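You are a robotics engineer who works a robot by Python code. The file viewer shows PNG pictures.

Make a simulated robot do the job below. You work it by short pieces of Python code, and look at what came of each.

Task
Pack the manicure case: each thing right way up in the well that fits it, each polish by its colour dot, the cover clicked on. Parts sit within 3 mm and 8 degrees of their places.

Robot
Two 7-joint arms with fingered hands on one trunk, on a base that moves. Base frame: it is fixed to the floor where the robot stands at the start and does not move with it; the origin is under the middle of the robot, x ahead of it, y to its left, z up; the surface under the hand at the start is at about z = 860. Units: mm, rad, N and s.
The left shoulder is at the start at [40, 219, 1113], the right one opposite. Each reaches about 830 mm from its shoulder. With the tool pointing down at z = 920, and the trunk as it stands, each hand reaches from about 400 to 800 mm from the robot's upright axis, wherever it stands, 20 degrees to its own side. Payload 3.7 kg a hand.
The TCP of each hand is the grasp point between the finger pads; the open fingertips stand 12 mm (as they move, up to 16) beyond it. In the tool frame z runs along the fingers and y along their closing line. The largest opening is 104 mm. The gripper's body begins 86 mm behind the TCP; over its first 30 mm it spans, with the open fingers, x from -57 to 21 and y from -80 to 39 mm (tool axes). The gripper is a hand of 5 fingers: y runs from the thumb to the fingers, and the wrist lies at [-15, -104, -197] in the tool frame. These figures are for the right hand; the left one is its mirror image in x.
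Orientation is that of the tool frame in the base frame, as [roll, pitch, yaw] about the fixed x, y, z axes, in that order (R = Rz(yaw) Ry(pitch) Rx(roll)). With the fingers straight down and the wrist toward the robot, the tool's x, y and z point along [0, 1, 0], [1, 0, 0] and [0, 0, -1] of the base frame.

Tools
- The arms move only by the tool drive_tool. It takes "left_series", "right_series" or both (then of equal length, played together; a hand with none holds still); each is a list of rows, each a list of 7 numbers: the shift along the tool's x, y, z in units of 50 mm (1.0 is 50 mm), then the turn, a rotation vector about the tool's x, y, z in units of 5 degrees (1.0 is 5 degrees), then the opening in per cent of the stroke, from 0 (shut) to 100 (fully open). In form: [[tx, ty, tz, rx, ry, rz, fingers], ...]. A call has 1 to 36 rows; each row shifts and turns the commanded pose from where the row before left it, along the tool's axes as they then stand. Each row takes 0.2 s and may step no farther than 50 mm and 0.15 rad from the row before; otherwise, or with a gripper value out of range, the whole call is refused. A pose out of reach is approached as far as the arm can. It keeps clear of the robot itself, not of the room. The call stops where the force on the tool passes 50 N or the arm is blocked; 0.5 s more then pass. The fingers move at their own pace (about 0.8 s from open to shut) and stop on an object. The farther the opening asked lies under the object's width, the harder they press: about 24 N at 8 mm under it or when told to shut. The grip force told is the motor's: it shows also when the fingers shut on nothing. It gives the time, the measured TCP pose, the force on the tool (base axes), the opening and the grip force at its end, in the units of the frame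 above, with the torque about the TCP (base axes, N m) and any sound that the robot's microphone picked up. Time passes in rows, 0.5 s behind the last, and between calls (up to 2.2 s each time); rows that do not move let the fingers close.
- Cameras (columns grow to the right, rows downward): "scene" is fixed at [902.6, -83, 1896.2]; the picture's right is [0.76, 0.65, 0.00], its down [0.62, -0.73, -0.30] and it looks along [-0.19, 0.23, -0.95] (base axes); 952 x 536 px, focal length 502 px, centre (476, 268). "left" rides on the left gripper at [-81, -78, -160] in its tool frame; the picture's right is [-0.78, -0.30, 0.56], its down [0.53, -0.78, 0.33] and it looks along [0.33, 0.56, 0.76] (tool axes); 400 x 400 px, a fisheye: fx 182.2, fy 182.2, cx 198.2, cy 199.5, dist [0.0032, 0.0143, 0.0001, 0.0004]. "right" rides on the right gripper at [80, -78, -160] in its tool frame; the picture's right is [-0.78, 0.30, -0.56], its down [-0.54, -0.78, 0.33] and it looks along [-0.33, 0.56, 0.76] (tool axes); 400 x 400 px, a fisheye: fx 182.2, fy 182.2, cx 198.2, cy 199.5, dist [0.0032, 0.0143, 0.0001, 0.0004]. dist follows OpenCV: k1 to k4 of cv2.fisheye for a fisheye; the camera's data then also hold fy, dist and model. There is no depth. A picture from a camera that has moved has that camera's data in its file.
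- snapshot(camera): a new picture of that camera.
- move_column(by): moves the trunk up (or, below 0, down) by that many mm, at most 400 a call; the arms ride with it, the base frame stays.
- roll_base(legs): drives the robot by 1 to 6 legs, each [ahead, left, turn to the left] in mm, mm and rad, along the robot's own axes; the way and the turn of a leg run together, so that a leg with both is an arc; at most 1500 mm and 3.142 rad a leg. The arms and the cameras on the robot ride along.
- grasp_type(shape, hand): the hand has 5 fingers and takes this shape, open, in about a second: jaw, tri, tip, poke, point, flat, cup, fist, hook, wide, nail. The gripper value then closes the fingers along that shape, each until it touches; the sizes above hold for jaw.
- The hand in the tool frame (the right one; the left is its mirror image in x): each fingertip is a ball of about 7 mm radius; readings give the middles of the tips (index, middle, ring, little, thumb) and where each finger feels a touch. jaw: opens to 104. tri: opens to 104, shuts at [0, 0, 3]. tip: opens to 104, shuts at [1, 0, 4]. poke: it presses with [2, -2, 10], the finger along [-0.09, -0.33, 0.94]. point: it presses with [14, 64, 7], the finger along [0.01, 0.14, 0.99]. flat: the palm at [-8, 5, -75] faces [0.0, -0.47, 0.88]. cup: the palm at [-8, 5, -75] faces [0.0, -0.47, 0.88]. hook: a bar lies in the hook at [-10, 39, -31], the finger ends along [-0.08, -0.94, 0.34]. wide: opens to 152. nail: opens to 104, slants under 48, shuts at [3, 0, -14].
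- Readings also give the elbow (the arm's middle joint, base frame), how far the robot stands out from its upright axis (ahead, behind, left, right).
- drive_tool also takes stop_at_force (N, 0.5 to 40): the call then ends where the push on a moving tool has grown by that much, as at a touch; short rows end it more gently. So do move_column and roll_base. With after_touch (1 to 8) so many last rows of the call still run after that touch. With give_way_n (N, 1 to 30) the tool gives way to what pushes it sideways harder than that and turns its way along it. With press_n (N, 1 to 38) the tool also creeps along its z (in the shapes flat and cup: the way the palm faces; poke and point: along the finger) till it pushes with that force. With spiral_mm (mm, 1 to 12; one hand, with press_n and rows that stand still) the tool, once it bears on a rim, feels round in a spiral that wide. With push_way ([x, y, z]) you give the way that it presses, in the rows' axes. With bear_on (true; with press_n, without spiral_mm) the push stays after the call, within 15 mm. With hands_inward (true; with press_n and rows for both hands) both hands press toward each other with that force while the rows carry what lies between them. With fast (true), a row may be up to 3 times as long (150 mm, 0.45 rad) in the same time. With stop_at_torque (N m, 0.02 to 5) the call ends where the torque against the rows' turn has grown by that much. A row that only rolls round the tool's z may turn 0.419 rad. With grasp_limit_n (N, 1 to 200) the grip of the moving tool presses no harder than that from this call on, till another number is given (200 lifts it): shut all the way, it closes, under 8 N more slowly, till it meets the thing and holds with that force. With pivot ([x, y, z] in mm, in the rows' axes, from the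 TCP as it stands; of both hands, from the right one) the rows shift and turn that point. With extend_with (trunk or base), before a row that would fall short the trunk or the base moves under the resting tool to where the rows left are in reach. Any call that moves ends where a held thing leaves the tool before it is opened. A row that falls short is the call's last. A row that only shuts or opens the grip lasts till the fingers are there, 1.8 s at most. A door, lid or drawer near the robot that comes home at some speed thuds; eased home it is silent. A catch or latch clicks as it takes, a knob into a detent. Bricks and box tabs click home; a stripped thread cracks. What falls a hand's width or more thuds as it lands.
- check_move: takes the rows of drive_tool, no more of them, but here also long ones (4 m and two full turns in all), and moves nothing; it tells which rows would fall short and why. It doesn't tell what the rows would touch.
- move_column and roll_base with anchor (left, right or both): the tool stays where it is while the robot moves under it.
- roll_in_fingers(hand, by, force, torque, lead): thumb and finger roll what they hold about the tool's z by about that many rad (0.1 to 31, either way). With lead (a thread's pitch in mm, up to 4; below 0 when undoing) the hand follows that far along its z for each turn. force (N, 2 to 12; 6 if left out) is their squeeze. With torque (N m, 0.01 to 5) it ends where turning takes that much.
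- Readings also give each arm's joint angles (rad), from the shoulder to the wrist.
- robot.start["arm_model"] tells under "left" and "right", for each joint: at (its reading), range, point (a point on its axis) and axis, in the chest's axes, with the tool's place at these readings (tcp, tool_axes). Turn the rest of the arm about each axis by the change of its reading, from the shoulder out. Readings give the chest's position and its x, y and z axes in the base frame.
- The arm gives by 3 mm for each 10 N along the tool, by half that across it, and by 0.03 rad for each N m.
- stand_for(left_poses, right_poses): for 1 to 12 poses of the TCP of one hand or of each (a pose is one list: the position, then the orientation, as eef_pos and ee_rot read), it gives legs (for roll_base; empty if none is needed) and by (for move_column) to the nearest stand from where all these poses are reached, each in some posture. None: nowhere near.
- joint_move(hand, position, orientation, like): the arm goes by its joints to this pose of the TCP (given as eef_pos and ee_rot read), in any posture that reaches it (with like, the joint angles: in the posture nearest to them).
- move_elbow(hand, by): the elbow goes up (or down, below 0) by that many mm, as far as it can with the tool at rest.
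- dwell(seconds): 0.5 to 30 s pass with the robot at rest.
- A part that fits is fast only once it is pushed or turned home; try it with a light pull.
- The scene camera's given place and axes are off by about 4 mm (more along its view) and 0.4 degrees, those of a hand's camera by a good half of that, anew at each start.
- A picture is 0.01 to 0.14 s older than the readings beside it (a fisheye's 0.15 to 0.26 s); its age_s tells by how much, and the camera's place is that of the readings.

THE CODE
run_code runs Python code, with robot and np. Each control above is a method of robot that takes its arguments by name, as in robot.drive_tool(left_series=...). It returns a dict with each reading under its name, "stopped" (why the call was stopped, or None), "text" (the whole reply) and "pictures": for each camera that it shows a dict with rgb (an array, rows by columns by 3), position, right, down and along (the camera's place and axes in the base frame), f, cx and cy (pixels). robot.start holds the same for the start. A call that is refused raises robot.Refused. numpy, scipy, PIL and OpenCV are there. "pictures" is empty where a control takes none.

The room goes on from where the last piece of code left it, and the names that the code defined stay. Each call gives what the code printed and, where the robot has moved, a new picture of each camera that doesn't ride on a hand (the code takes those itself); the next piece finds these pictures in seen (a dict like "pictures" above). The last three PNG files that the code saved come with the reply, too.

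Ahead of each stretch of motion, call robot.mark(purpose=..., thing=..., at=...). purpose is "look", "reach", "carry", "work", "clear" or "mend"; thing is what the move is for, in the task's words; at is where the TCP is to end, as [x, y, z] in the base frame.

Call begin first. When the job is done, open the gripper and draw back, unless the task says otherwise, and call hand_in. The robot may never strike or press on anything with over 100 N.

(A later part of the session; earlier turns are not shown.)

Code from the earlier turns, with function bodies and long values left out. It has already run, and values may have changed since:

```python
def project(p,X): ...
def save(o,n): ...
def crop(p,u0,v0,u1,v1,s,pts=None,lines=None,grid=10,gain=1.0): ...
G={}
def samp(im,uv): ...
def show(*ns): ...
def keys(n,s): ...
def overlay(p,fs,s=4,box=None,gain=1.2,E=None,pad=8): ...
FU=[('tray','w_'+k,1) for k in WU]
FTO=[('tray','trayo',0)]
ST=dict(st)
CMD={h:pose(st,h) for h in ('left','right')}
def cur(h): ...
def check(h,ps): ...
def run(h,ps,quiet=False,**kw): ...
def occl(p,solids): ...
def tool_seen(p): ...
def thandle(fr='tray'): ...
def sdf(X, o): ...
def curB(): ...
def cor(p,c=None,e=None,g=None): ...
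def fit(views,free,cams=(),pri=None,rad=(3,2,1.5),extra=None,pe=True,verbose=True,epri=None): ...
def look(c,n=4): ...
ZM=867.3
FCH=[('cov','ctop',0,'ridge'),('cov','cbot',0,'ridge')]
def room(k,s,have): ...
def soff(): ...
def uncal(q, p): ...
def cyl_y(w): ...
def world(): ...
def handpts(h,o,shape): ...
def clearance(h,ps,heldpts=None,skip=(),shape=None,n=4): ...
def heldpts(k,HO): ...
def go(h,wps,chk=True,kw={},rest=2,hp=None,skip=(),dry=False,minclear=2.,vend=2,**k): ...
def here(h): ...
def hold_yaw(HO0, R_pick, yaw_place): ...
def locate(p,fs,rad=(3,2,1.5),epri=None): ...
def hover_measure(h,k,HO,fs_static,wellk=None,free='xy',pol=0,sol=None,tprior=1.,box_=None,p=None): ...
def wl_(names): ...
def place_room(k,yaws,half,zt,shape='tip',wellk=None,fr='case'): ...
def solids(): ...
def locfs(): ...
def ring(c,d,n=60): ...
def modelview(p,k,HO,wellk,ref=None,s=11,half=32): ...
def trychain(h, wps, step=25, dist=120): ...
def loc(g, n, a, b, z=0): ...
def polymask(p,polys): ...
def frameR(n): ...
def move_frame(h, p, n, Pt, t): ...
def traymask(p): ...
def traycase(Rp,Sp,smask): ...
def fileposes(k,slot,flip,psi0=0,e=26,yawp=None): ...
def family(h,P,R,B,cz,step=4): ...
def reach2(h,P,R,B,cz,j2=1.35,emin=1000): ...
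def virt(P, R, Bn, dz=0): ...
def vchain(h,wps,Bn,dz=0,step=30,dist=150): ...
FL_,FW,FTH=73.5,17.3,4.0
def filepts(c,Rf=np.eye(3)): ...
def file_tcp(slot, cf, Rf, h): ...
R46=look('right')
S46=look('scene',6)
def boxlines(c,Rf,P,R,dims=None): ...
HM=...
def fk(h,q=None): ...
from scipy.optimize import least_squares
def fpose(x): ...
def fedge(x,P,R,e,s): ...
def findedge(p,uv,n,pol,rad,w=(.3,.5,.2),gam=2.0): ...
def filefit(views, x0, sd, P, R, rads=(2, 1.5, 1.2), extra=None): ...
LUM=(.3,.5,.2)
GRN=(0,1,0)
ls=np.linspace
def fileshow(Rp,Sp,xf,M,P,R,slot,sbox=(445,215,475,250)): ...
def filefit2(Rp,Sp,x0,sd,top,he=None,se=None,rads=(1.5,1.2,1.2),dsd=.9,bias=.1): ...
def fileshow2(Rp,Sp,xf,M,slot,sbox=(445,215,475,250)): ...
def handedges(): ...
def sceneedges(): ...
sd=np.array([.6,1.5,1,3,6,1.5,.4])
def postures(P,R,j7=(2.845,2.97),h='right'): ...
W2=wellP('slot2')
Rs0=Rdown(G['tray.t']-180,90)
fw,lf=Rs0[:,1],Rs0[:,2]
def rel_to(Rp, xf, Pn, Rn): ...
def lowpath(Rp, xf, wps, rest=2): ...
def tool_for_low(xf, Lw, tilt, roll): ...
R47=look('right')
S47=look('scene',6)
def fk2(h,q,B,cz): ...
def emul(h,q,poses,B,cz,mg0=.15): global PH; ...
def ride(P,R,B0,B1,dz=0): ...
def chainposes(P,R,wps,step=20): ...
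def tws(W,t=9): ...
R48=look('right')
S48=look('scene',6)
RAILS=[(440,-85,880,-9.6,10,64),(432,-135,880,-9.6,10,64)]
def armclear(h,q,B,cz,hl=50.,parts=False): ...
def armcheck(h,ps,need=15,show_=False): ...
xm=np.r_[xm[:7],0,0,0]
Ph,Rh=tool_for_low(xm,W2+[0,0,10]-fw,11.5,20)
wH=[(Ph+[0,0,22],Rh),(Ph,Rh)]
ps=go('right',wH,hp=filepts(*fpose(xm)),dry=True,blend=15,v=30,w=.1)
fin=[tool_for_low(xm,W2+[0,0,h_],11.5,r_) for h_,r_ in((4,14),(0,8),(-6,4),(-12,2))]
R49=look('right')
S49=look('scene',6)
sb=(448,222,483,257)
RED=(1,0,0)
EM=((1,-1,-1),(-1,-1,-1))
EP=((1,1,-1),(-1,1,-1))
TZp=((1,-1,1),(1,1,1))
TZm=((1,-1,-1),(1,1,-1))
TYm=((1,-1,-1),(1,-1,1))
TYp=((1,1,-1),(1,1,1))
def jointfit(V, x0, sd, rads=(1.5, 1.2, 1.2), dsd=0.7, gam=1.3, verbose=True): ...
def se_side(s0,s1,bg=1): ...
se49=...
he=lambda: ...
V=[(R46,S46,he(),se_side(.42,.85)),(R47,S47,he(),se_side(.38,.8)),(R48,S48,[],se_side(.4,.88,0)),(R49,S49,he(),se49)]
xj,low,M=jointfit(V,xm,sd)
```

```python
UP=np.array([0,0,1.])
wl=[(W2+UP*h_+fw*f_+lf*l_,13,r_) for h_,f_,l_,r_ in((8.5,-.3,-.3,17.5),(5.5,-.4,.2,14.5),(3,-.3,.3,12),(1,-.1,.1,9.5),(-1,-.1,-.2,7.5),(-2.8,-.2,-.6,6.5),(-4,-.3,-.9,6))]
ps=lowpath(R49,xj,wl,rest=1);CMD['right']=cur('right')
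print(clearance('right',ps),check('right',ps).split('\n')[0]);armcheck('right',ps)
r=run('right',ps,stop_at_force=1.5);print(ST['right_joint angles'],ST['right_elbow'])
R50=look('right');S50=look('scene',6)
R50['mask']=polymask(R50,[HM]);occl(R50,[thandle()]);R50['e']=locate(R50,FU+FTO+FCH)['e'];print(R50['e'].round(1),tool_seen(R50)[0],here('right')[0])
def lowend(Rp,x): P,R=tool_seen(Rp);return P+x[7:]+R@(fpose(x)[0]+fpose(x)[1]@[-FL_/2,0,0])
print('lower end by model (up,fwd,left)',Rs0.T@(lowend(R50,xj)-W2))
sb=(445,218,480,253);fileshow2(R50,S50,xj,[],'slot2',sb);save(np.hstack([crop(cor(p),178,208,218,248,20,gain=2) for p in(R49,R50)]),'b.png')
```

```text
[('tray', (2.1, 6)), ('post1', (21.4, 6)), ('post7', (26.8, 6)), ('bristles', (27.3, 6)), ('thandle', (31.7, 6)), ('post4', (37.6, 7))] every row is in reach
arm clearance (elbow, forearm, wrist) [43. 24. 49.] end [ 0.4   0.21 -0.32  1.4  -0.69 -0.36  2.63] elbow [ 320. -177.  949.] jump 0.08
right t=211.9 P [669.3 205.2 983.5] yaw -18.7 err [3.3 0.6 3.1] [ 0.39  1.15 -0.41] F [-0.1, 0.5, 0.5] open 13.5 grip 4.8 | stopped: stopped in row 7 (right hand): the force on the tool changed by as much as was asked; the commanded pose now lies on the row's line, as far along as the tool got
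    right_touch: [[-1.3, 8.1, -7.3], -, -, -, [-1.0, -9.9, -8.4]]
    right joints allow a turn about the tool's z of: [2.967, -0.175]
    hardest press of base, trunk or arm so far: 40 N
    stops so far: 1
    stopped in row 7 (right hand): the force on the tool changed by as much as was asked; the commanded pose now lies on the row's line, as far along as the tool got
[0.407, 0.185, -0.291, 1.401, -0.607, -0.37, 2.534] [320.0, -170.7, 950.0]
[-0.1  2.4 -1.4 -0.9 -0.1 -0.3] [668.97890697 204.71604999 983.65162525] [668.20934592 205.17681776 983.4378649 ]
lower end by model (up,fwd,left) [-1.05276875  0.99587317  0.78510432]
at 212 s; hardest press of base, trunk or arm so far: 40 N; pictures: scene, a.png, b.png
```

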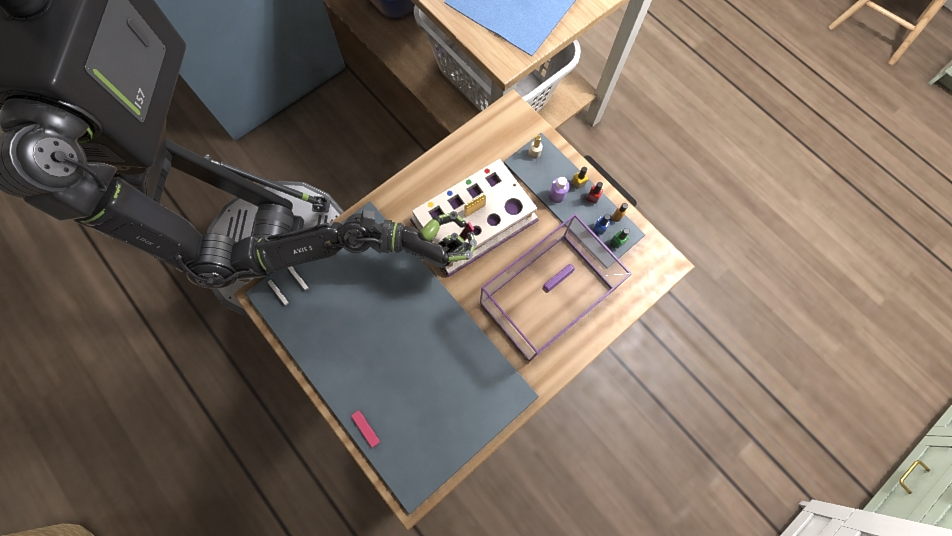

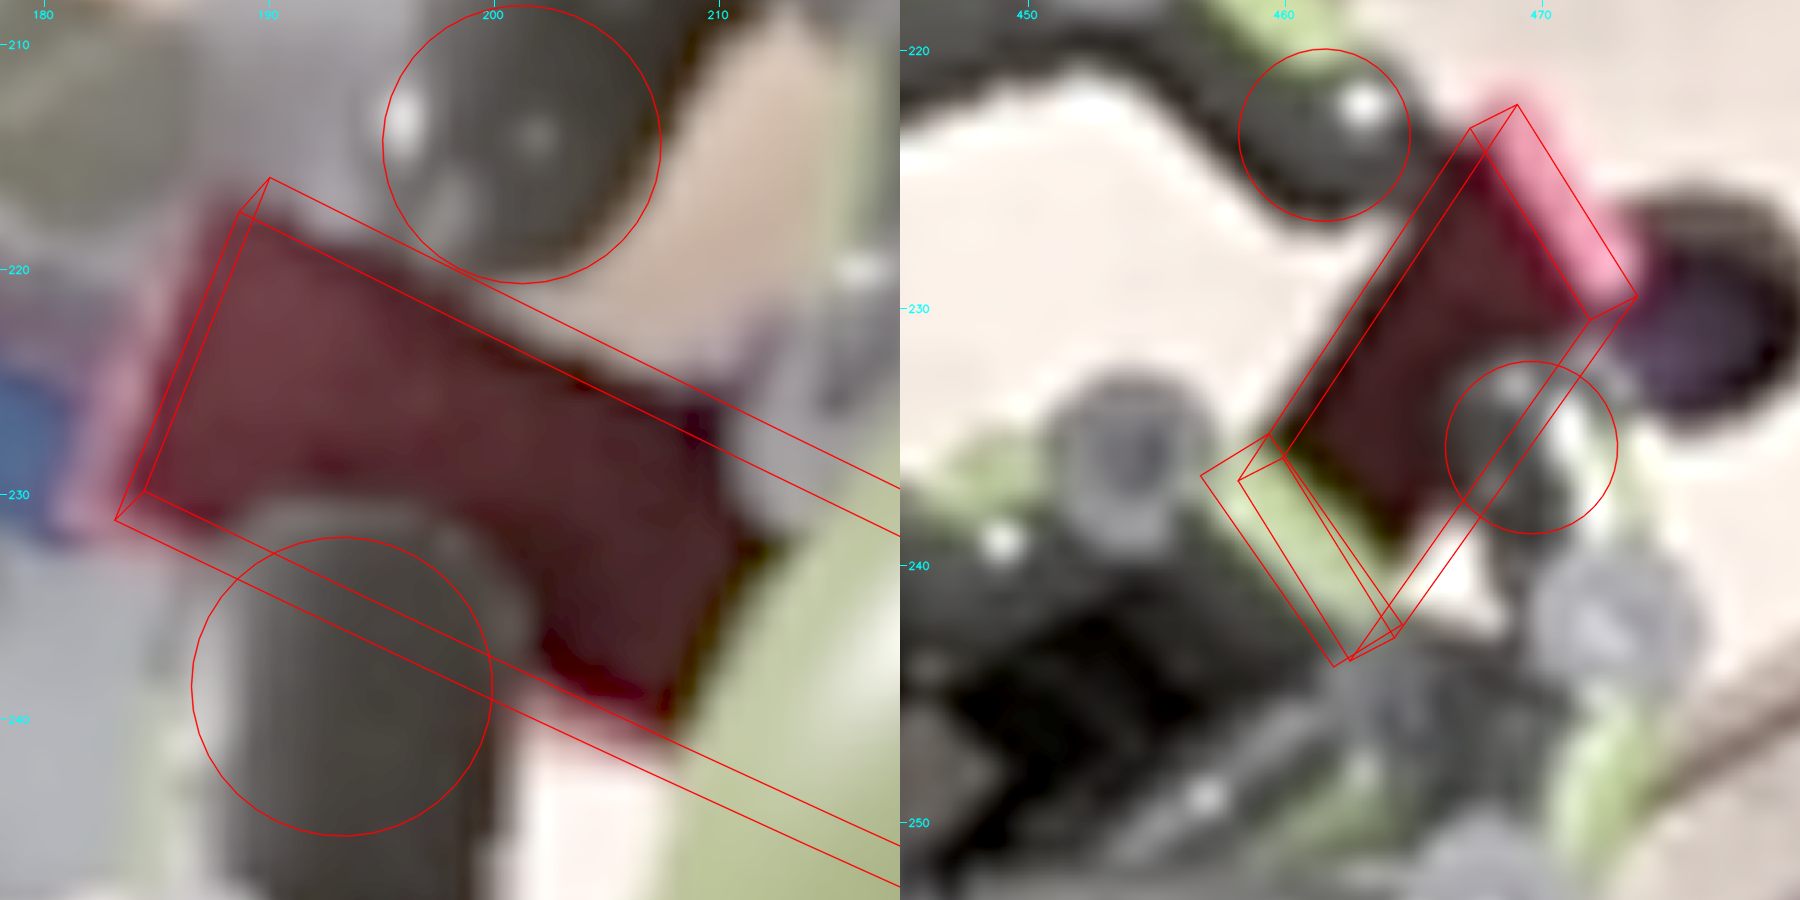

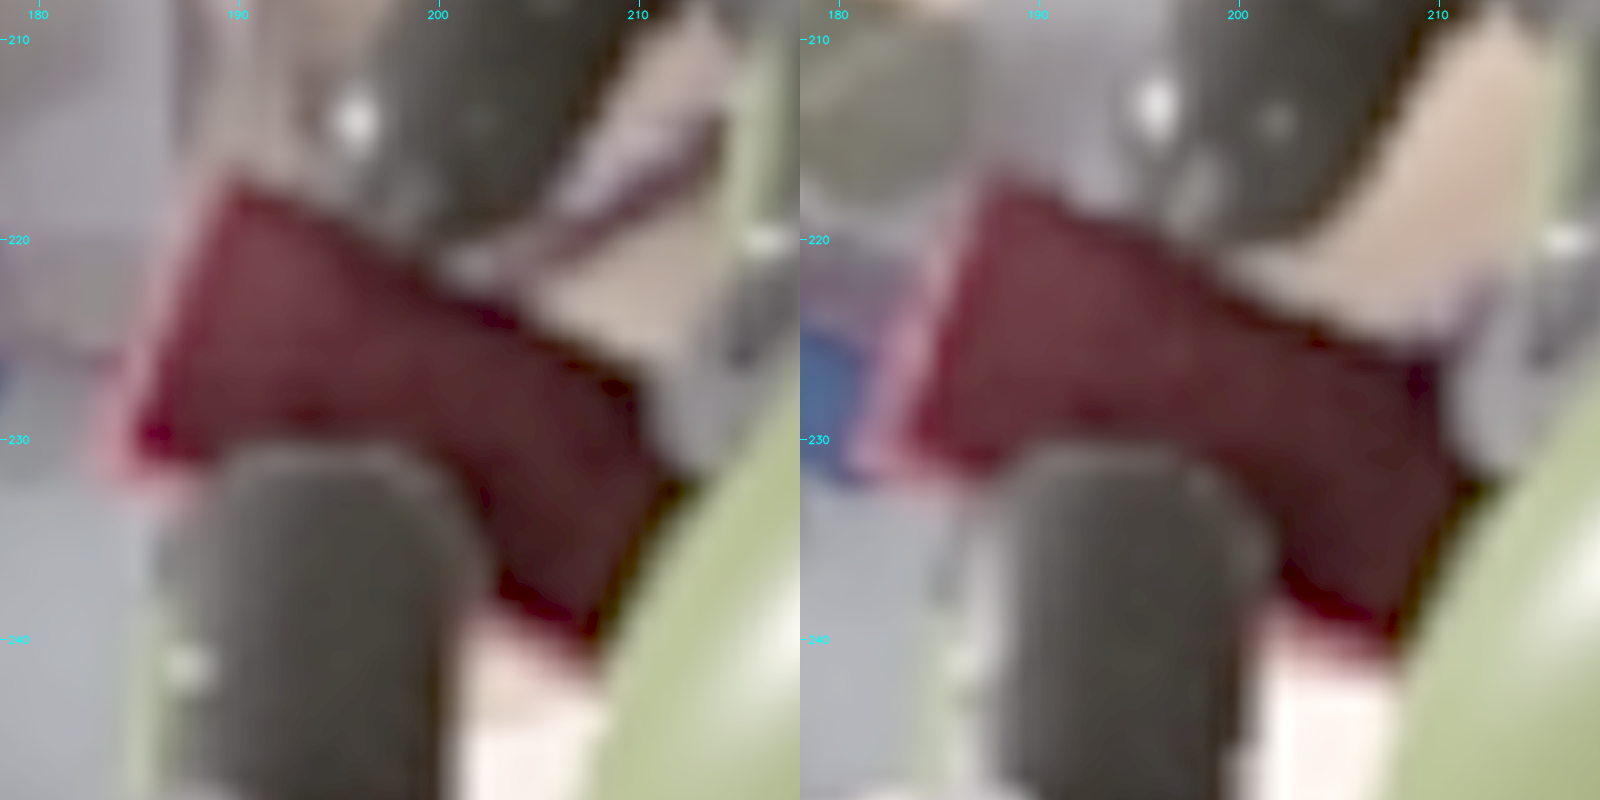

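```python
se50=[(EM,ls(.42,.82,6),(0,-1,-1),1,GRN,.25),(((1,1,1),(-1,1,1)),ls(.6,.76,3),(0,1,1),1,GRN,.3),(TZp,ls(.15,.5,3),(0,0,1),1,GRN,.35),(TZm,ls(.25,.8,4),(0,0,1),1,RED,.3),(TYm,[.6],(0,-1,0),1,GRN,.6)]
he50=[(EP,np.r_[ls(.03,.08,2),ls(.21,.29,4)],(0,1,0),1,GRN,.4),(((1,-1,1),(-1,-1,1)),ls(.35,.39,3),(0,-1,0),1,GRN,.45),(TZm,ls(.15,.85,5),(1,0,0),1,LUM,.6)]
x1=xj.copy();x1[2]+=2;x1[4]-=1
for rzsd in(.5,2):
    sd1=np.array([.4,.8,1.5,2,4,rzsd,.05])
    x50,low,M=jointfit([(R50,S50,he50,se50)],x1,sd1,verbose=rzsd>1);print('lower end (up,fwd,left)',Rs0.T@(low-W2))
P,R=tool_seen(R50);c,Rf=fpose(x50);print(((P+x50[7:]+(c+np.array([[-FL_/2,y*FW/2,z*2.1] for y in(-1,1) for z in(-1,1)])@Rf.T)@R.T-W2)@Rs0).round(1))
fileshow2(R50,S50,x50,M,'slot2',sb)
save(np.hstack([crop(cor(S48),448,228,472,252,36,gain=1.4,lines=[loc(G,'tray',G['w_slot2.a']+np.array([1,1,-1,-1,1])*3.25,G['w_slot2.b']+np.array([1,-1,-1,1,1])*9.85)]),crop(cor(S50),448,228,472,252,36,gain=1.8)]),'b.png')
```

```text
x [ -0.26  -6.62  12.52   0.93 -15.3    0.8    4.37  -0.28  -0.05] sd [0.31 0.58 0.48 1.69 1.29 0.45 0.05 0.1  0.17] shifts [-0.1  0.   0. ] 
lower end [654.62 185.52 925.35] sd (up,fwd,left) [0.78 0.55 1.5 ]
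lower end (up,fwd,left) [ 1.09505902  0.11104004 -0.61165134]
x [ -0.3   -6.65  12.5    0.76 -15.47   0.57   4.37  -0.28  -0.04] sd [0.34 0.59 0.48 1.75 1.37 0.83 0.05 0.1  0.18] shifts [-0.1  0.   0. ] 
lower end [654.71 185.26 925.37] sd (up,fwd,left) [0.78 0.72 1.6 ]
   0 right ((1, 1, -1), (-1, 1, -1)) [-0.    0.1   0.28  0.19 -0.2  -0.15]
   0 right ((1, -1, 1), (-1, -1, 1)) [-0.29 -0.12  0.2 ]
   0 right ((1, -1, -1), (1, 1, -1)) [ 0.35  0.2   0.12 -0.2  -0.4 ]
   0 scene ((1, -1, -1), (-1, -1, -1)) [ 0.15 -0.08  0.01  0.02 -0.01  0.  ]
   0 scene ((1, 1, 1), (-1, 1, 1)) [ 0.11  0.05 -0.02]
   0 scene ((1, -1, 1), (1, 1, 1)) [-0.03  0.    0.1 ]
   0 scene ((1, -1, -1), (1, 1, -1)) [-0.03  0.03 -0.03 -0.02]
   0 scene ((1, -1, -1), (1, -1, 1)) [-0.15]
lower end (up,fwd,left) [ 1.1096557   0.26088416 -0.83068992]
[[ 2.7 -8.3 -2.6]
 [ 1.6 -8.3  1.4]
 [ 0.6  8.9 -3.1]
 [-0.5  8.8  0.9]]
at 212 s; hardest press of base, trunk or arm so far: 40 N; pictures: a.png, b.png
```

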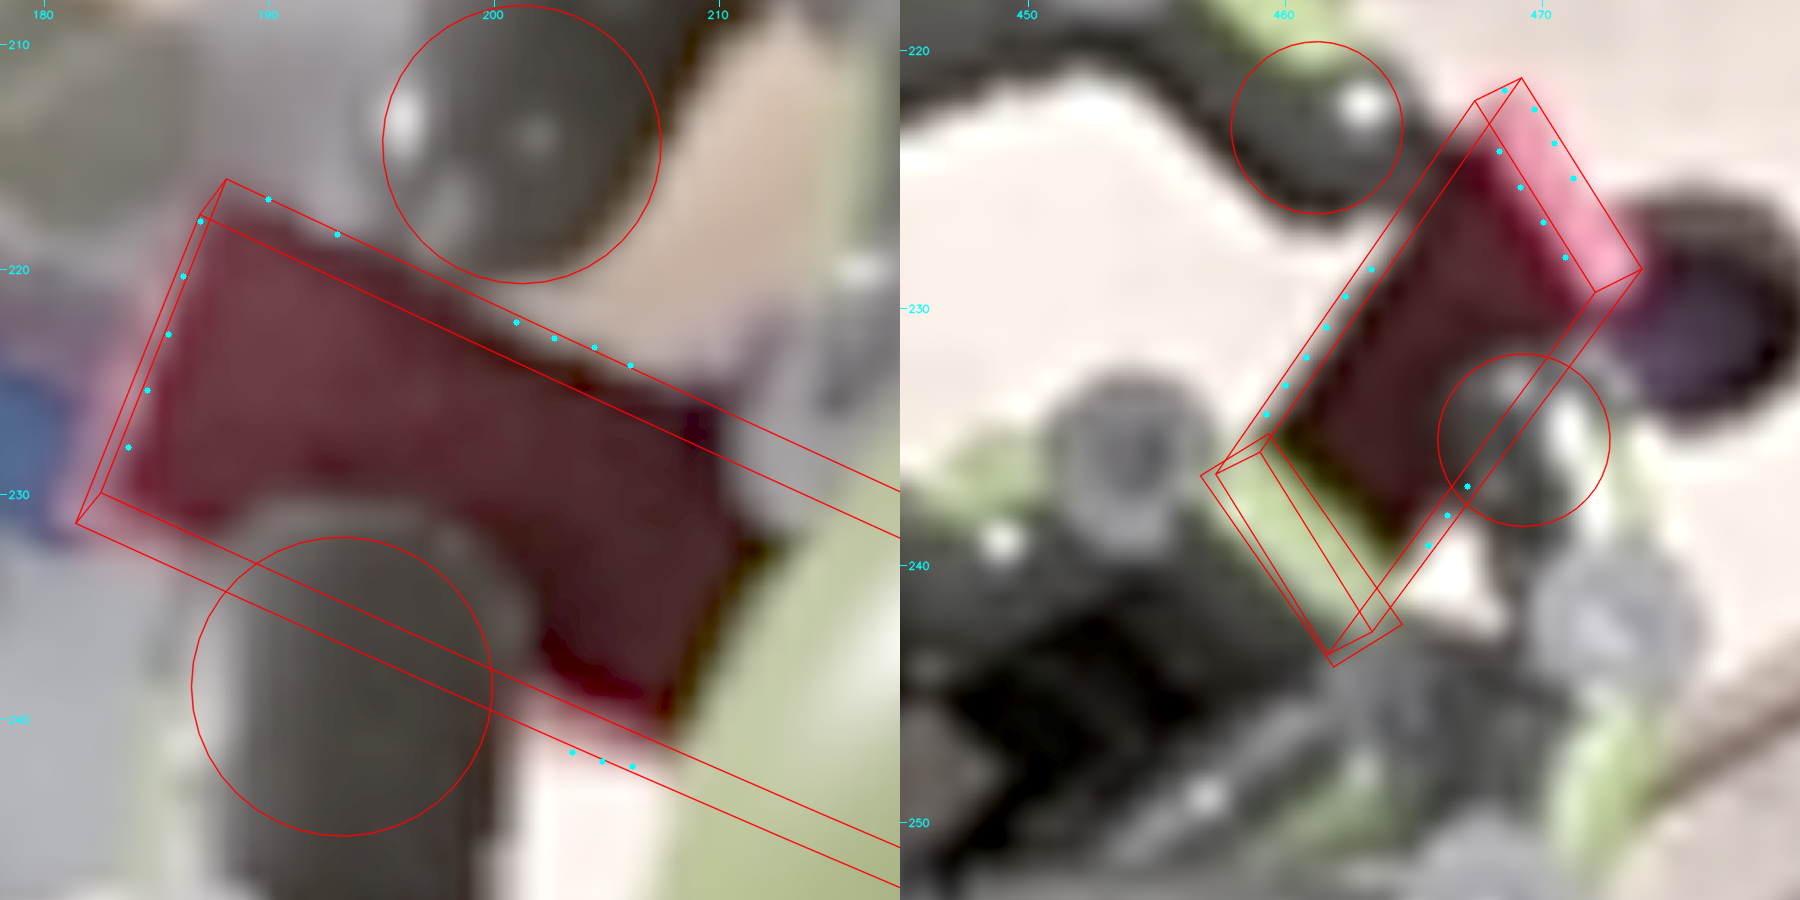

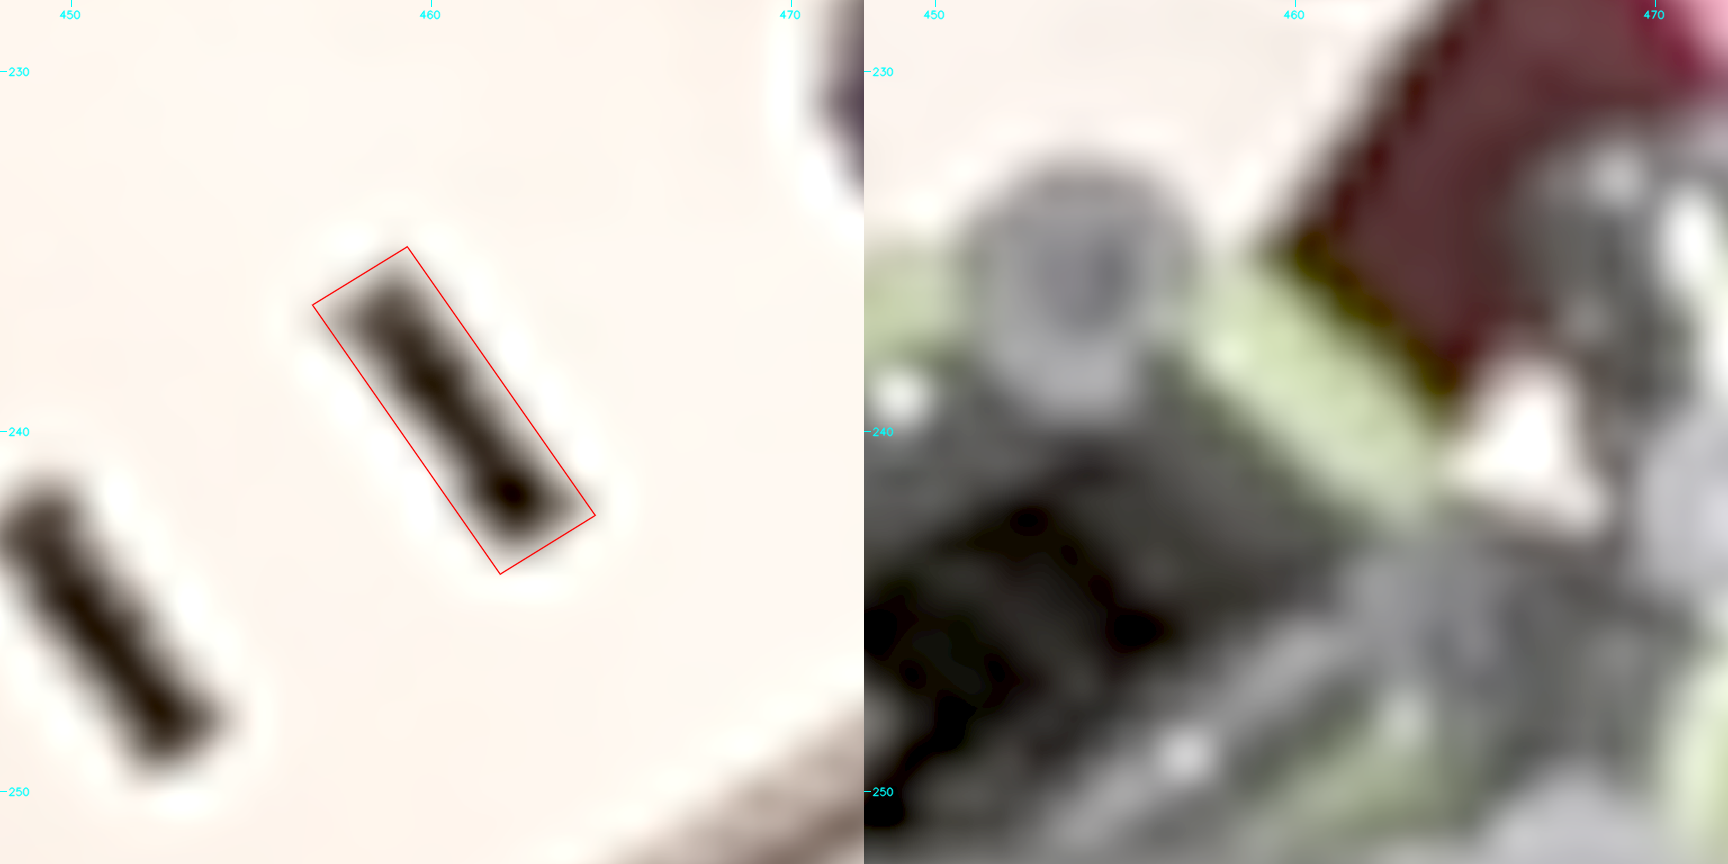

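```python
def filetilt(Rp,x):
    P,R=tool_seen(Rp);F=Rs0.T@R@fpose(x)[1];return np.degrees(np.arctan2(F[2,0],F[0,0])),np.degrees(np.arcsin(F[1,0])),np.degrees(np.arcsin(F[2,1]))
print(filetilt(R50,x50));L0=lowend(R50,x50);t0,r0,_=filetilt(R50,x50)
wl=[(L0+UP*h_+fw*f_+lf*l_,t0,r_) for h_,f_,l_,r_ in((.5,-.6,.9,6.5),(.2,-1,1.5,6),(-.7,-1,1.6,5.5),(-1.7,-.9,1.5,4.5),(-2.8,-.6,1.2,3.5),(-3.9,-.4,.9,2.5),(-4.8,-.4,.6,2))]
ps=lowpath(R50,x50,wl,rest=1);CMD['right']=cur('right')
print(clearance('right',ps)[:2],check('right',ps).split('\n')[0]);armcheck('right',ps)
r=run('right',ps,stop_at_force=1.2);print(ST['right_joint angles'],ST['right_elbow'])
def pair():
    Rp=look('right');Sp=look('scene',6);Rp['mask']=polymask(Rp,[HM]);occl(Rp,[thandle()]);Rp['e']=locate(Rp,FU+FTO+FCH)['e'];print(Rp['e'].round(1),tool_seen(Rp)[0].round(2),here('right')[0].round(2));return Rp,Sp
R51,S51=pair()
print('lower end by model (up,fwd,left)',Rs0.T@(lowend(R51,x50)-W2))
fileshow2(R51,S51,x50,[],'slot2',sb);save(np.hstack([crop(cor(p),178,208,218,248,20,gain=2) for p in(R50,R51)]),'b.png')
```

```text
(np.float64(15.377898990865043), np.float64(7.093660346634726), np.float64(-1.6663028066049164))
[('tray', (2.2, 6)), ('post1', (20.3, 7))] every row is in reach
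arm clearance (elbow, forearm, wrist) [40. 20. 41.] end [ 0.38  0.13 -0.22  1.37 -0.76 -0.26  2.54] elbow [ 304. -162.  943.] jump 0.03
right t=213.5 P [666.7 207.3 982.5] yaw -18.2 err [ 2.9 -0.3  3.3] [ 0.5   1.86 -0.69] F [-0.4, 0.0, 0.3] open 13.5 grip 5.2 | stopped: stopped in row 5 (right hand): the force on the tool changed by as much as was asked; the commanded pose now lies on the row's line, as far along as the tool got
    right_touch: [[-0.5, 8.7, -8.2], -, -, -, [-1.4, -9.8, -8.1]]
    right joints allow a turn about the tool's z of: [2.967, -0.175]
    hardest press of base, trunk or arm so far: 40 N
    stops so far: 1
    stopped in row 5 (right hand): the force on the tool changed by as much as was asked; the commanded pose now lies on the row's line, as far along as the tool got
[0.396, 0.154, -0.257, 1.382, -0.693, -0.312, 2.531] [309.6, -166.8, 948.1]
[-0.1  2.  -0.1 -1.  -0.1 -0.2] [666.53 207.28 983.87] [665.61 207.28 982.44]
lower end by model (up,fwd,left) [0.97493866 0.58797777 0.9027596 ]
at 214 s; hardest press of base, trunk or arm so far: 40 N; pictures: scene, a.png, b.png
```

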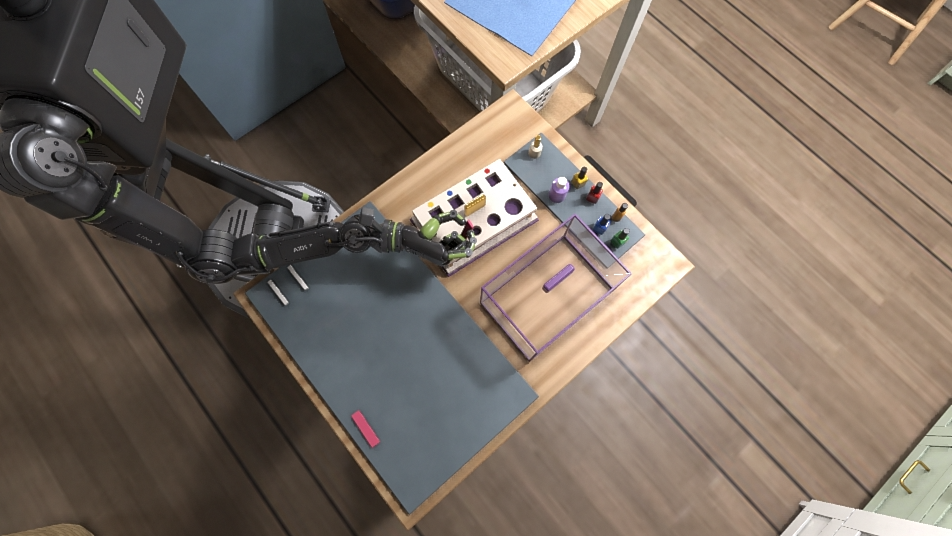

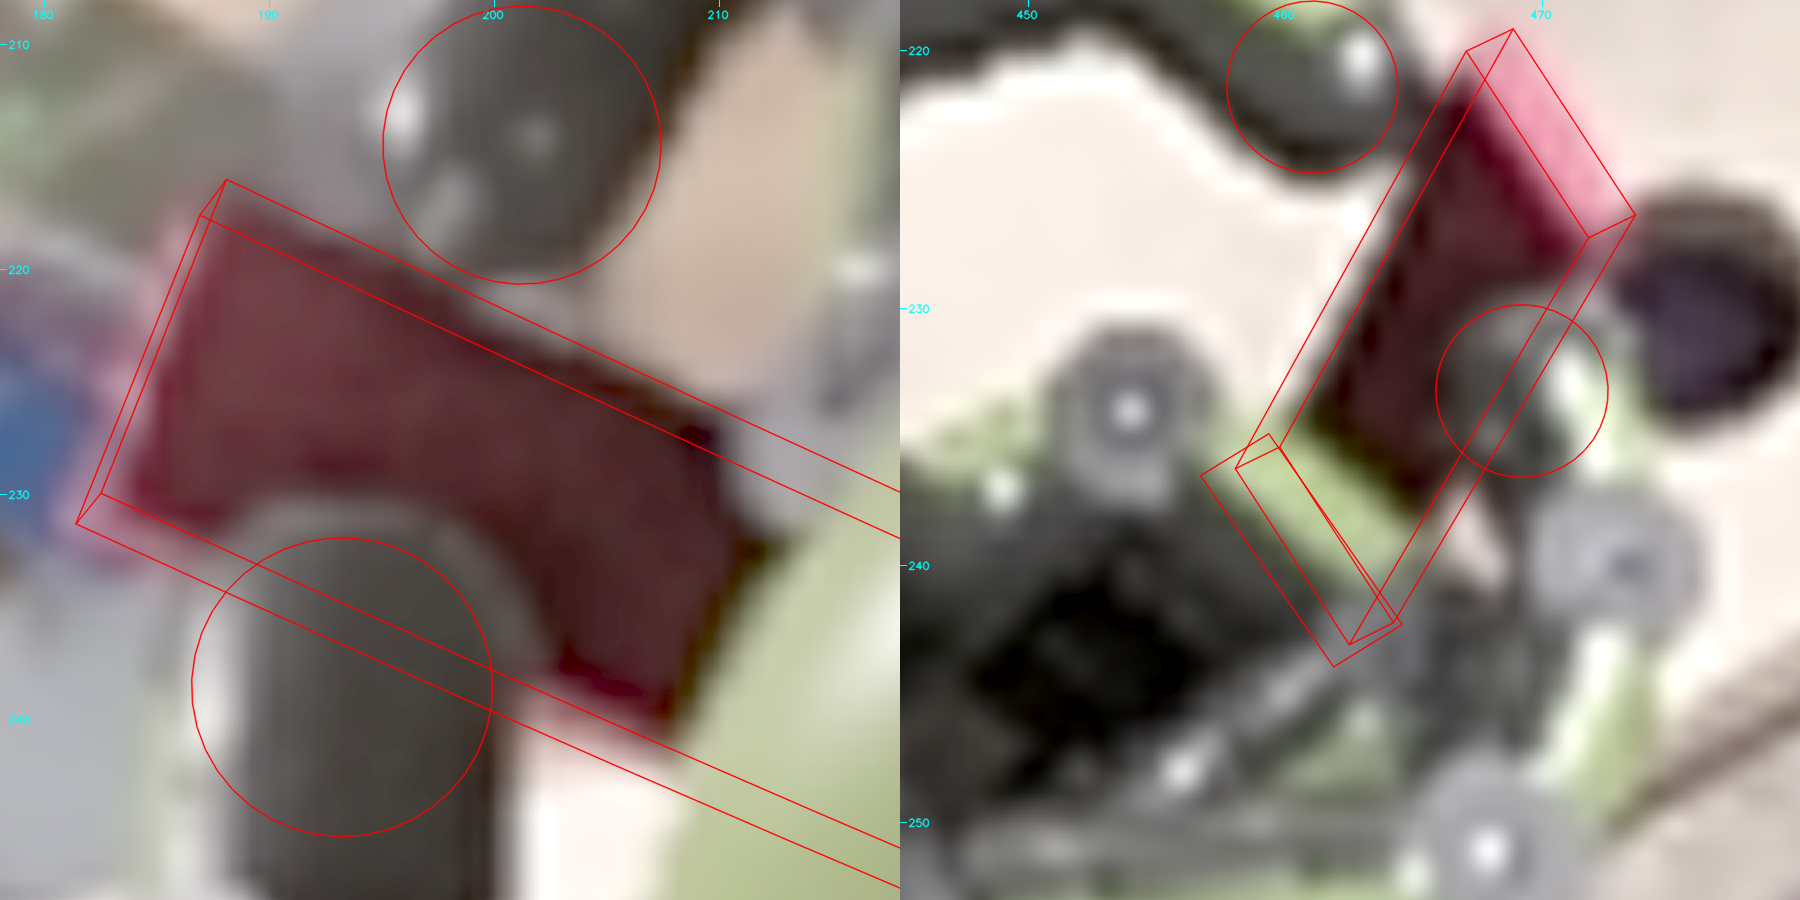

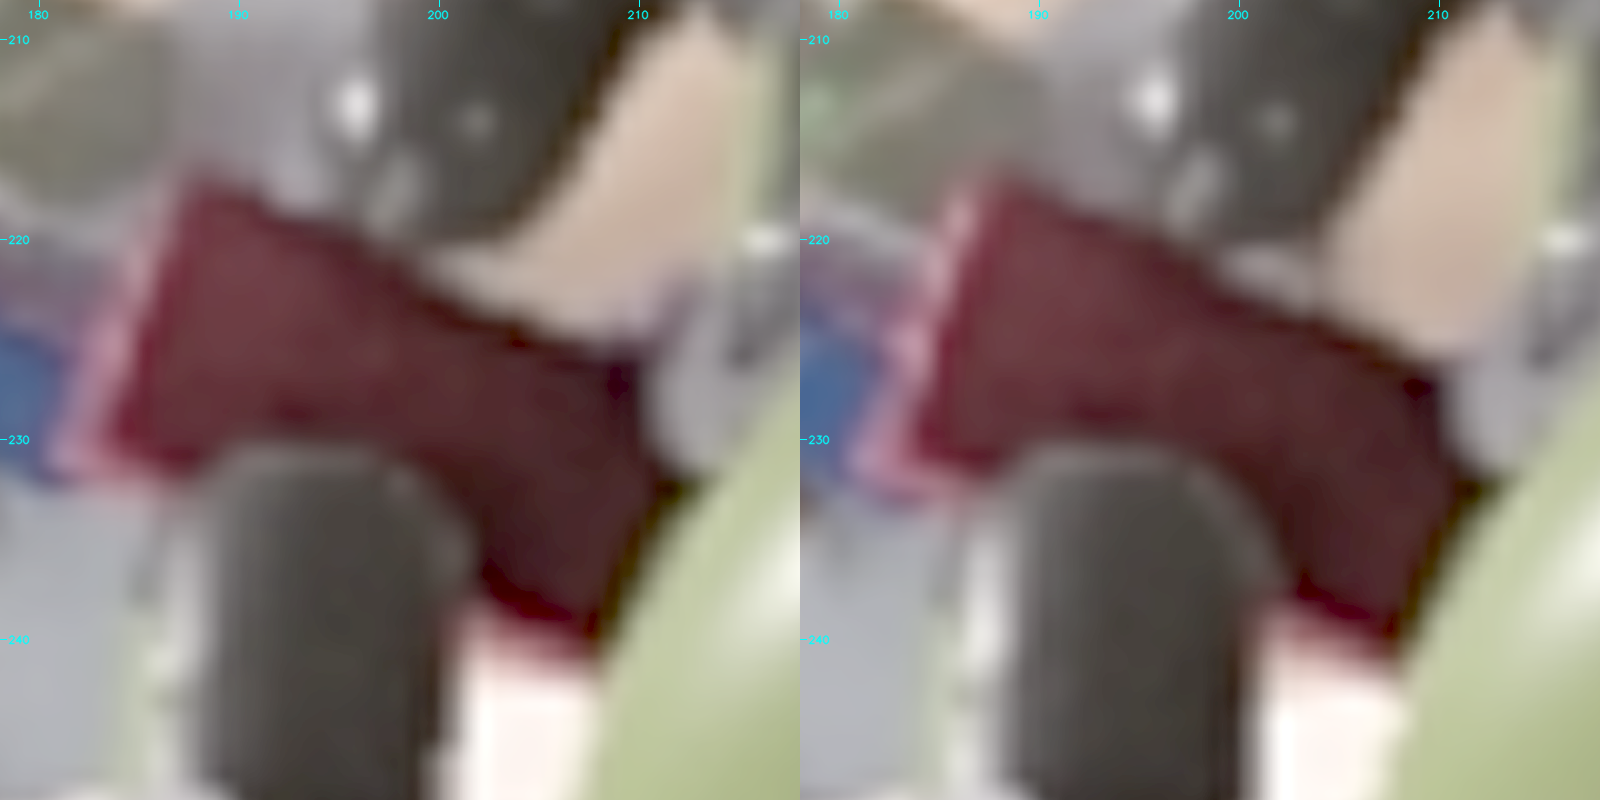

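```python
se51=[(EM,ls(.42,.78,6),(0,-1,-1),1,GRN,.25),(TZp,ls(.15,.65,4),(0,0,1),1,GRN,.35),(TZm,ls(.25,.8,4),(0,0,1),1,RED,.3),(TYm,[.6],(0,-1,0),1,GRN,.6)]
he51=[(EP,np.r_[ls(.03,.08,2),ls(.27,.32,3)],(0,1,0),1,GRN,.4),(((1,-1,1),(-1,-1,1)),ls(.35,.39,3),(0,-1,0),1,GRN,.45),(TZm,ls(.15,.85,5),(1,0,0),1,LUM,.6)]
x1=x50.copy();x1[5]=.85
x51,low,M=jointfit([(R50,S50,he50,se50),(R51,S51,he51,se51)],x1,np.array([.4,.8,1.5,2,4,.6,.05]));print('lower end (up,fwd,left)',Rs0.T@(low-W2),filetilt(R51,x51))
def corners(Rp,x,W): P,R=tool_seen(Rp);c,Rf=fpose(x);return ((P+x[7:]+(c+np.array([[-FL_/2,y*FW/2,z*2.1] for y in(-1,1) for z in(-1,1)])@Rf.T)@R.T-W)@Rs0).round(1)
print(corners(R51,x51,W2))
# widths of slot and file by their darkness summed across, in the same scene pictures
def across(p,X,d,half,g=2.2):
    q=cor(p);s=np.linspace(-half,half,121);I=np.mean([samp((p['rgb']/255.)**g,project(q,x+s[:,None]*d))[:,1] for x in X],0);return s,I
for g in(1.,2.2):
    s,I=across(S48,[W2+fw*k for k in(-5,-2.5,0,2.5,5)],lf,9,g);bg=np.r_[I[:10],I[-10:]].mean();print('slot width',((bg-I).sum()*(s[1]-s[0])/(bg-(25/255)**g)).round(2),'centre',((bg-I)@s/(bg-I).sum()).round(2))
    s,I=across(S48,[W2],fw,15,g);h_=(I[:8].mean()+I[45:75].mean())/2;k=np.where(I<h_)[0];print('slot ends',s[k[0]],s[k[-1]])
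    c,Rf=fpose(xj);P,R=tool_seen(R49);X=[P+xj[7:]+R@(c+Rf@[k,0,0]) for k in(-12,-14,-16)];s,I=across(S49,X,R@Rf[:,1],13,g);h_=(I[:4].mean()+I[45:75].mean())/2;k=np.where(I<h_)[0];print('file edges',s[k[0]],s[k[-1]])
show('w_slot1','w_slot2')
```

```text
x [ -0.27  -6.67  12.33   1.04 -15.73   0.17   4.37  -0.3    0.04] sd [0.22 0.42 0.36 1.59 0.99 0.59 0.05 0.09 0.14] shifts [-0.3  0.1  0.1  0.2  0.1 -0. ] 
lower end [656.15 186.43 925.06] sd (up,fwd,left) [0.73 0.62 1.13]
   0 right ((1, 1, -1), (-1, 1, -1)) [-0.01  0.12  0.39  0.3  -0.06  0.01]
   0 right ((1, -1, 1), (-1, -1, 1)) [-0.29 -0.12  0.19]
   0 right ((1, -1, -1), (1, 1, -1)) [ 0.2   0.1   0.05 -0.28 -0.45]
   0 scene ((1, -1, -1), (-1, -1, -1)) [ 0.17 -0.06  0.03  0.   -0.04 -0.05]
   0 scene ((1, 1, 1), (-1, 1, 1)) [ 0.11  0.06 -0.02]
   0 scene ((1, -1, 1), (1, 1, 1)) [-0.04 -0.06  0.1 ]
   0 scene ((1, -1, -1), (1, 1, -1)) [-0.06  0.02 -0.02 -0.  ]
   0 scene ((1, -1, -1), (1, -1, 1)) [-0.05]
   1 right ((1, 1, -1), (-1, 1, -1)) [-0.02  0.07 -0.35 -0.32 -0.27]
   1 right ((1, -1, 1), (-1, -1, 1)) [-0.03  0.02  0.21]
   1 right ((1, -1, -1), (1, 1, -1)) [ 0.5   0.14  0.06 -0.1  -0.11]
   1 scene ((1, -1, -1), (-1, -1, -1)) [-0.06 -0.07  0.01  0.06  0.06  0.15]
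   1 scene ((1, -1, 1), (1, 1, 1)) [-0.02 -0.09 -0.33 -0.03]
   1 scene ((1, -1, -1), (1, 1, -1)) [0.09 0.11 0.1  0.04]
   1 scene ((1, -1, -1), (1, -1, 1)) [-0.59]
lower end (up,fwd,left) [0.80462479 1.31555757 0.6929086 ] (np.float64(15.591810125646138), np.float64(3.4885934800690848), np.float64(-0.9627115541174109))
[[ 1.9 -7.3 -1.2]
 [ 0.7 -7.3  2.9]
 [ 0.9  9.9 -1.5]
 [-0.3 10.   2.6]]
slot width 4.47 centre 0.01
slot ends -8.75 9.25
file edges -7.8 8.233333333333334
slot width 5.25 centre 0.0
slot ends -9.25 9.75
file edges -8.233333333333334 8.666666666666668
w_slot1 a=86.2(0.3) b=-41.9(0.3) w=6.5(0.2) l=19.7(0.5)
w_slot2 a=62.3(0.3) b=-41.9(0.3) w=6.6(0.3) l=19.6(0.5)
at 214 s; hardest press of base, trunk or arm so far: 40 N; pictures: none, as the robot has not moved
```

```python
CMD['right']=cur('right');P,R=CMD['right'];d=UP*1.0-fw*1.3-lf*.55
r=run('right',[(P+d*np.array([.7,.7,1]),R,0),(P+d,R,0),(P+d,R,0)])
R52,S52=pair()
x52,low,M=jointfit([(R50,S50,he50,se50),(R51,S51,he51,se51),(R52,S52,he51,se51)],x1,np.array([.4,.8,1.5,2,4,.6,.05]),verbose=False);print('lower end (up,fwd,left)',Rs0.T@(low-W2),filetilt(R52,x52));print(corners(R52,x52,W2))
fileshow2(R52,S52,x52,M,'slot2',sb)
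```

```text
right t=214.2 P [664.6 207.6 984.1] yaw -18.2 err [-0.7  0.5  0.6] [0. 0. 0.] F [0.1, 0.2, 0.0] open 13.5 grip 4.5 | stopped: None
    right_touch: [[-1.2, 8.1, -8.2], -, -, -, [-0.7, -10.8, -7.8]]
    right joints allow a turn about the tool's z of: [2.967, -0.175]
    hardest press of base, trunk or arm so far: 40 N
    stops so far: 1
[-0.   2.6 -0.7  0.3  0.5  0.4] [665.58 206.73 984.42] [663.51 207.58 984.04]
x [ -0.26  -6.69  12.24   0.96 -16.18  -0.27   4.37  -0.28   0.09] sd [0.2  0.38 0.31 1.5  0.83 0.56 0.05 0.09 0.12] shifts [-0.4  0.1  0.1  0.2  0.  -0.  -0.1  0.4  0.1] 
lower end [655.21 185.46 925.8 ] sd (up,fwd,left) [0.73 0.58 0.95]
lower end (up,fwd,left) [ 1.54533296  0.68845365 -0.50006415] (np.float64(16.11603577425029), np.float64(3.0751171213891544), np.float64(-0.9425854867431729))
[[ 2.6 -8.  -2.4]
 [ 1.4 -7.9  1.7]
 [ 1.7  9.3 -2.7]
 [ 0.5  9.3  1.4]]
at 214 s; hardest press of base, trunk or arm so far: 40 N; pictures: scene, a.png
```

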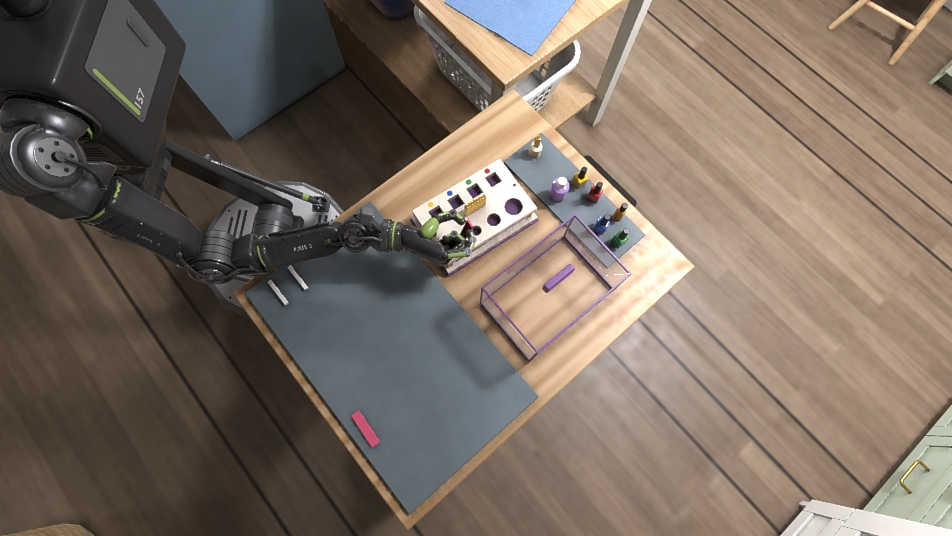

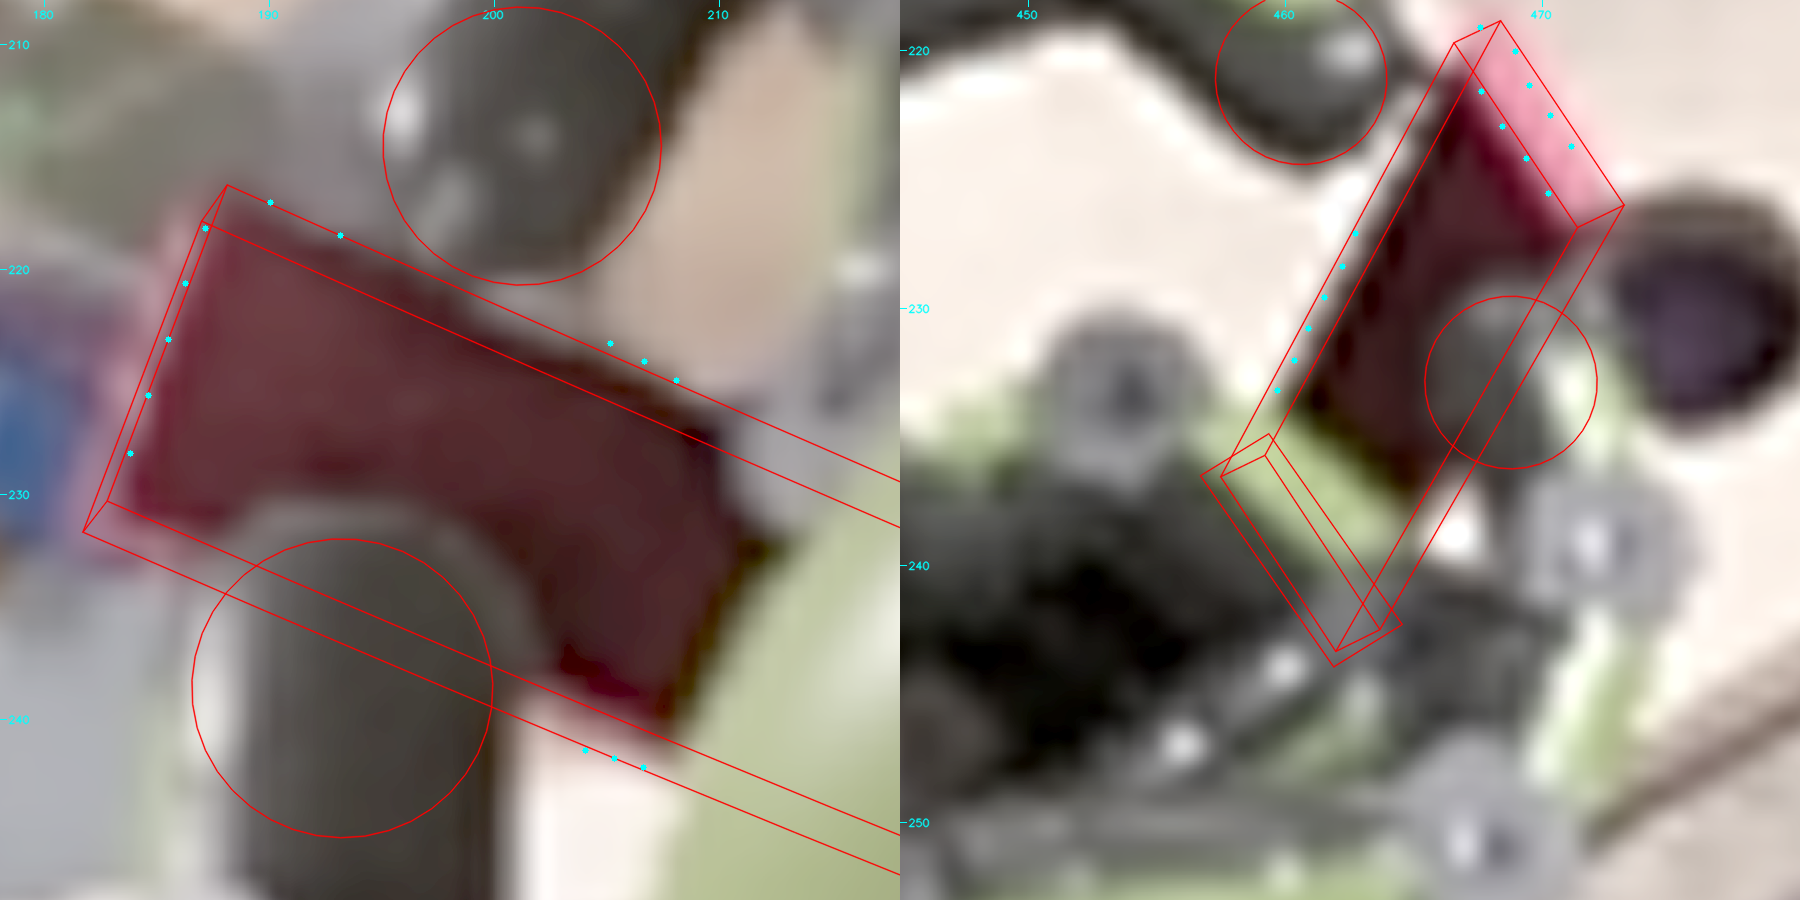

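```python
CMD['right']=cur('right');P,R=CMD['right']
ps=[(P+UP*h_+fw*f_+lf*l_,R,0) for h_,f_,l_ in((-.4,-.45,.3),(-1.5,-.45,.3),(-2.7,-.45,.1),(-4,-.45,-.2),(-5.2,-.45,-.6),(-5.2,-.45,-.6))]
print(clearance('right',ps)[:2])
r=run('right',ps,stop_at_force=1.6)
R53,S53=pair()
print('lower end by model (up,fwd,left)',Rs0.T@(lowend(R53,x52)-W2))
fileshow2(R53,S53,x52,[],'slot2',sb);save(np.hstack([crop(cor(p),178,208,218,248,20,gain=2) for p in(R52,R53)]),'b.png')
```

```text
[('tray', (1.3, 5)), ('post1', (20.1, 4))]
right t=215.8 P [664.3 206.4 979.8] yaw -18.2 err [ 0.3 -0.8  0.9] [0. 0. 0.] F [0.4, 0.2, 1.2] open 13.5 grip 5.3 | stopped: None
    right_touch: [[-0.8, 8.0, -8.2], -, -, [-54.7, 17.7, -72.0], [-0.1, -10.2, -7.6]]
    right joints allow a turn about the tool's z of: [2.967, -0.175]
    hardest press of base, trunk or arm so far: 40 N
    stops so far: 1
[-0.3  2.1 -0.9 -0.5  0.2 -0.6] [664.03 206.8  980.84] [663.21 206.38 979.74]
lower end by model (up,fwd,left) [-2.05707949 -0.76413504 -0.83256068]
at 216 s; hardest press of base, trunk or arm so far: 40 N; pictures: scene, a.png, b.png
```

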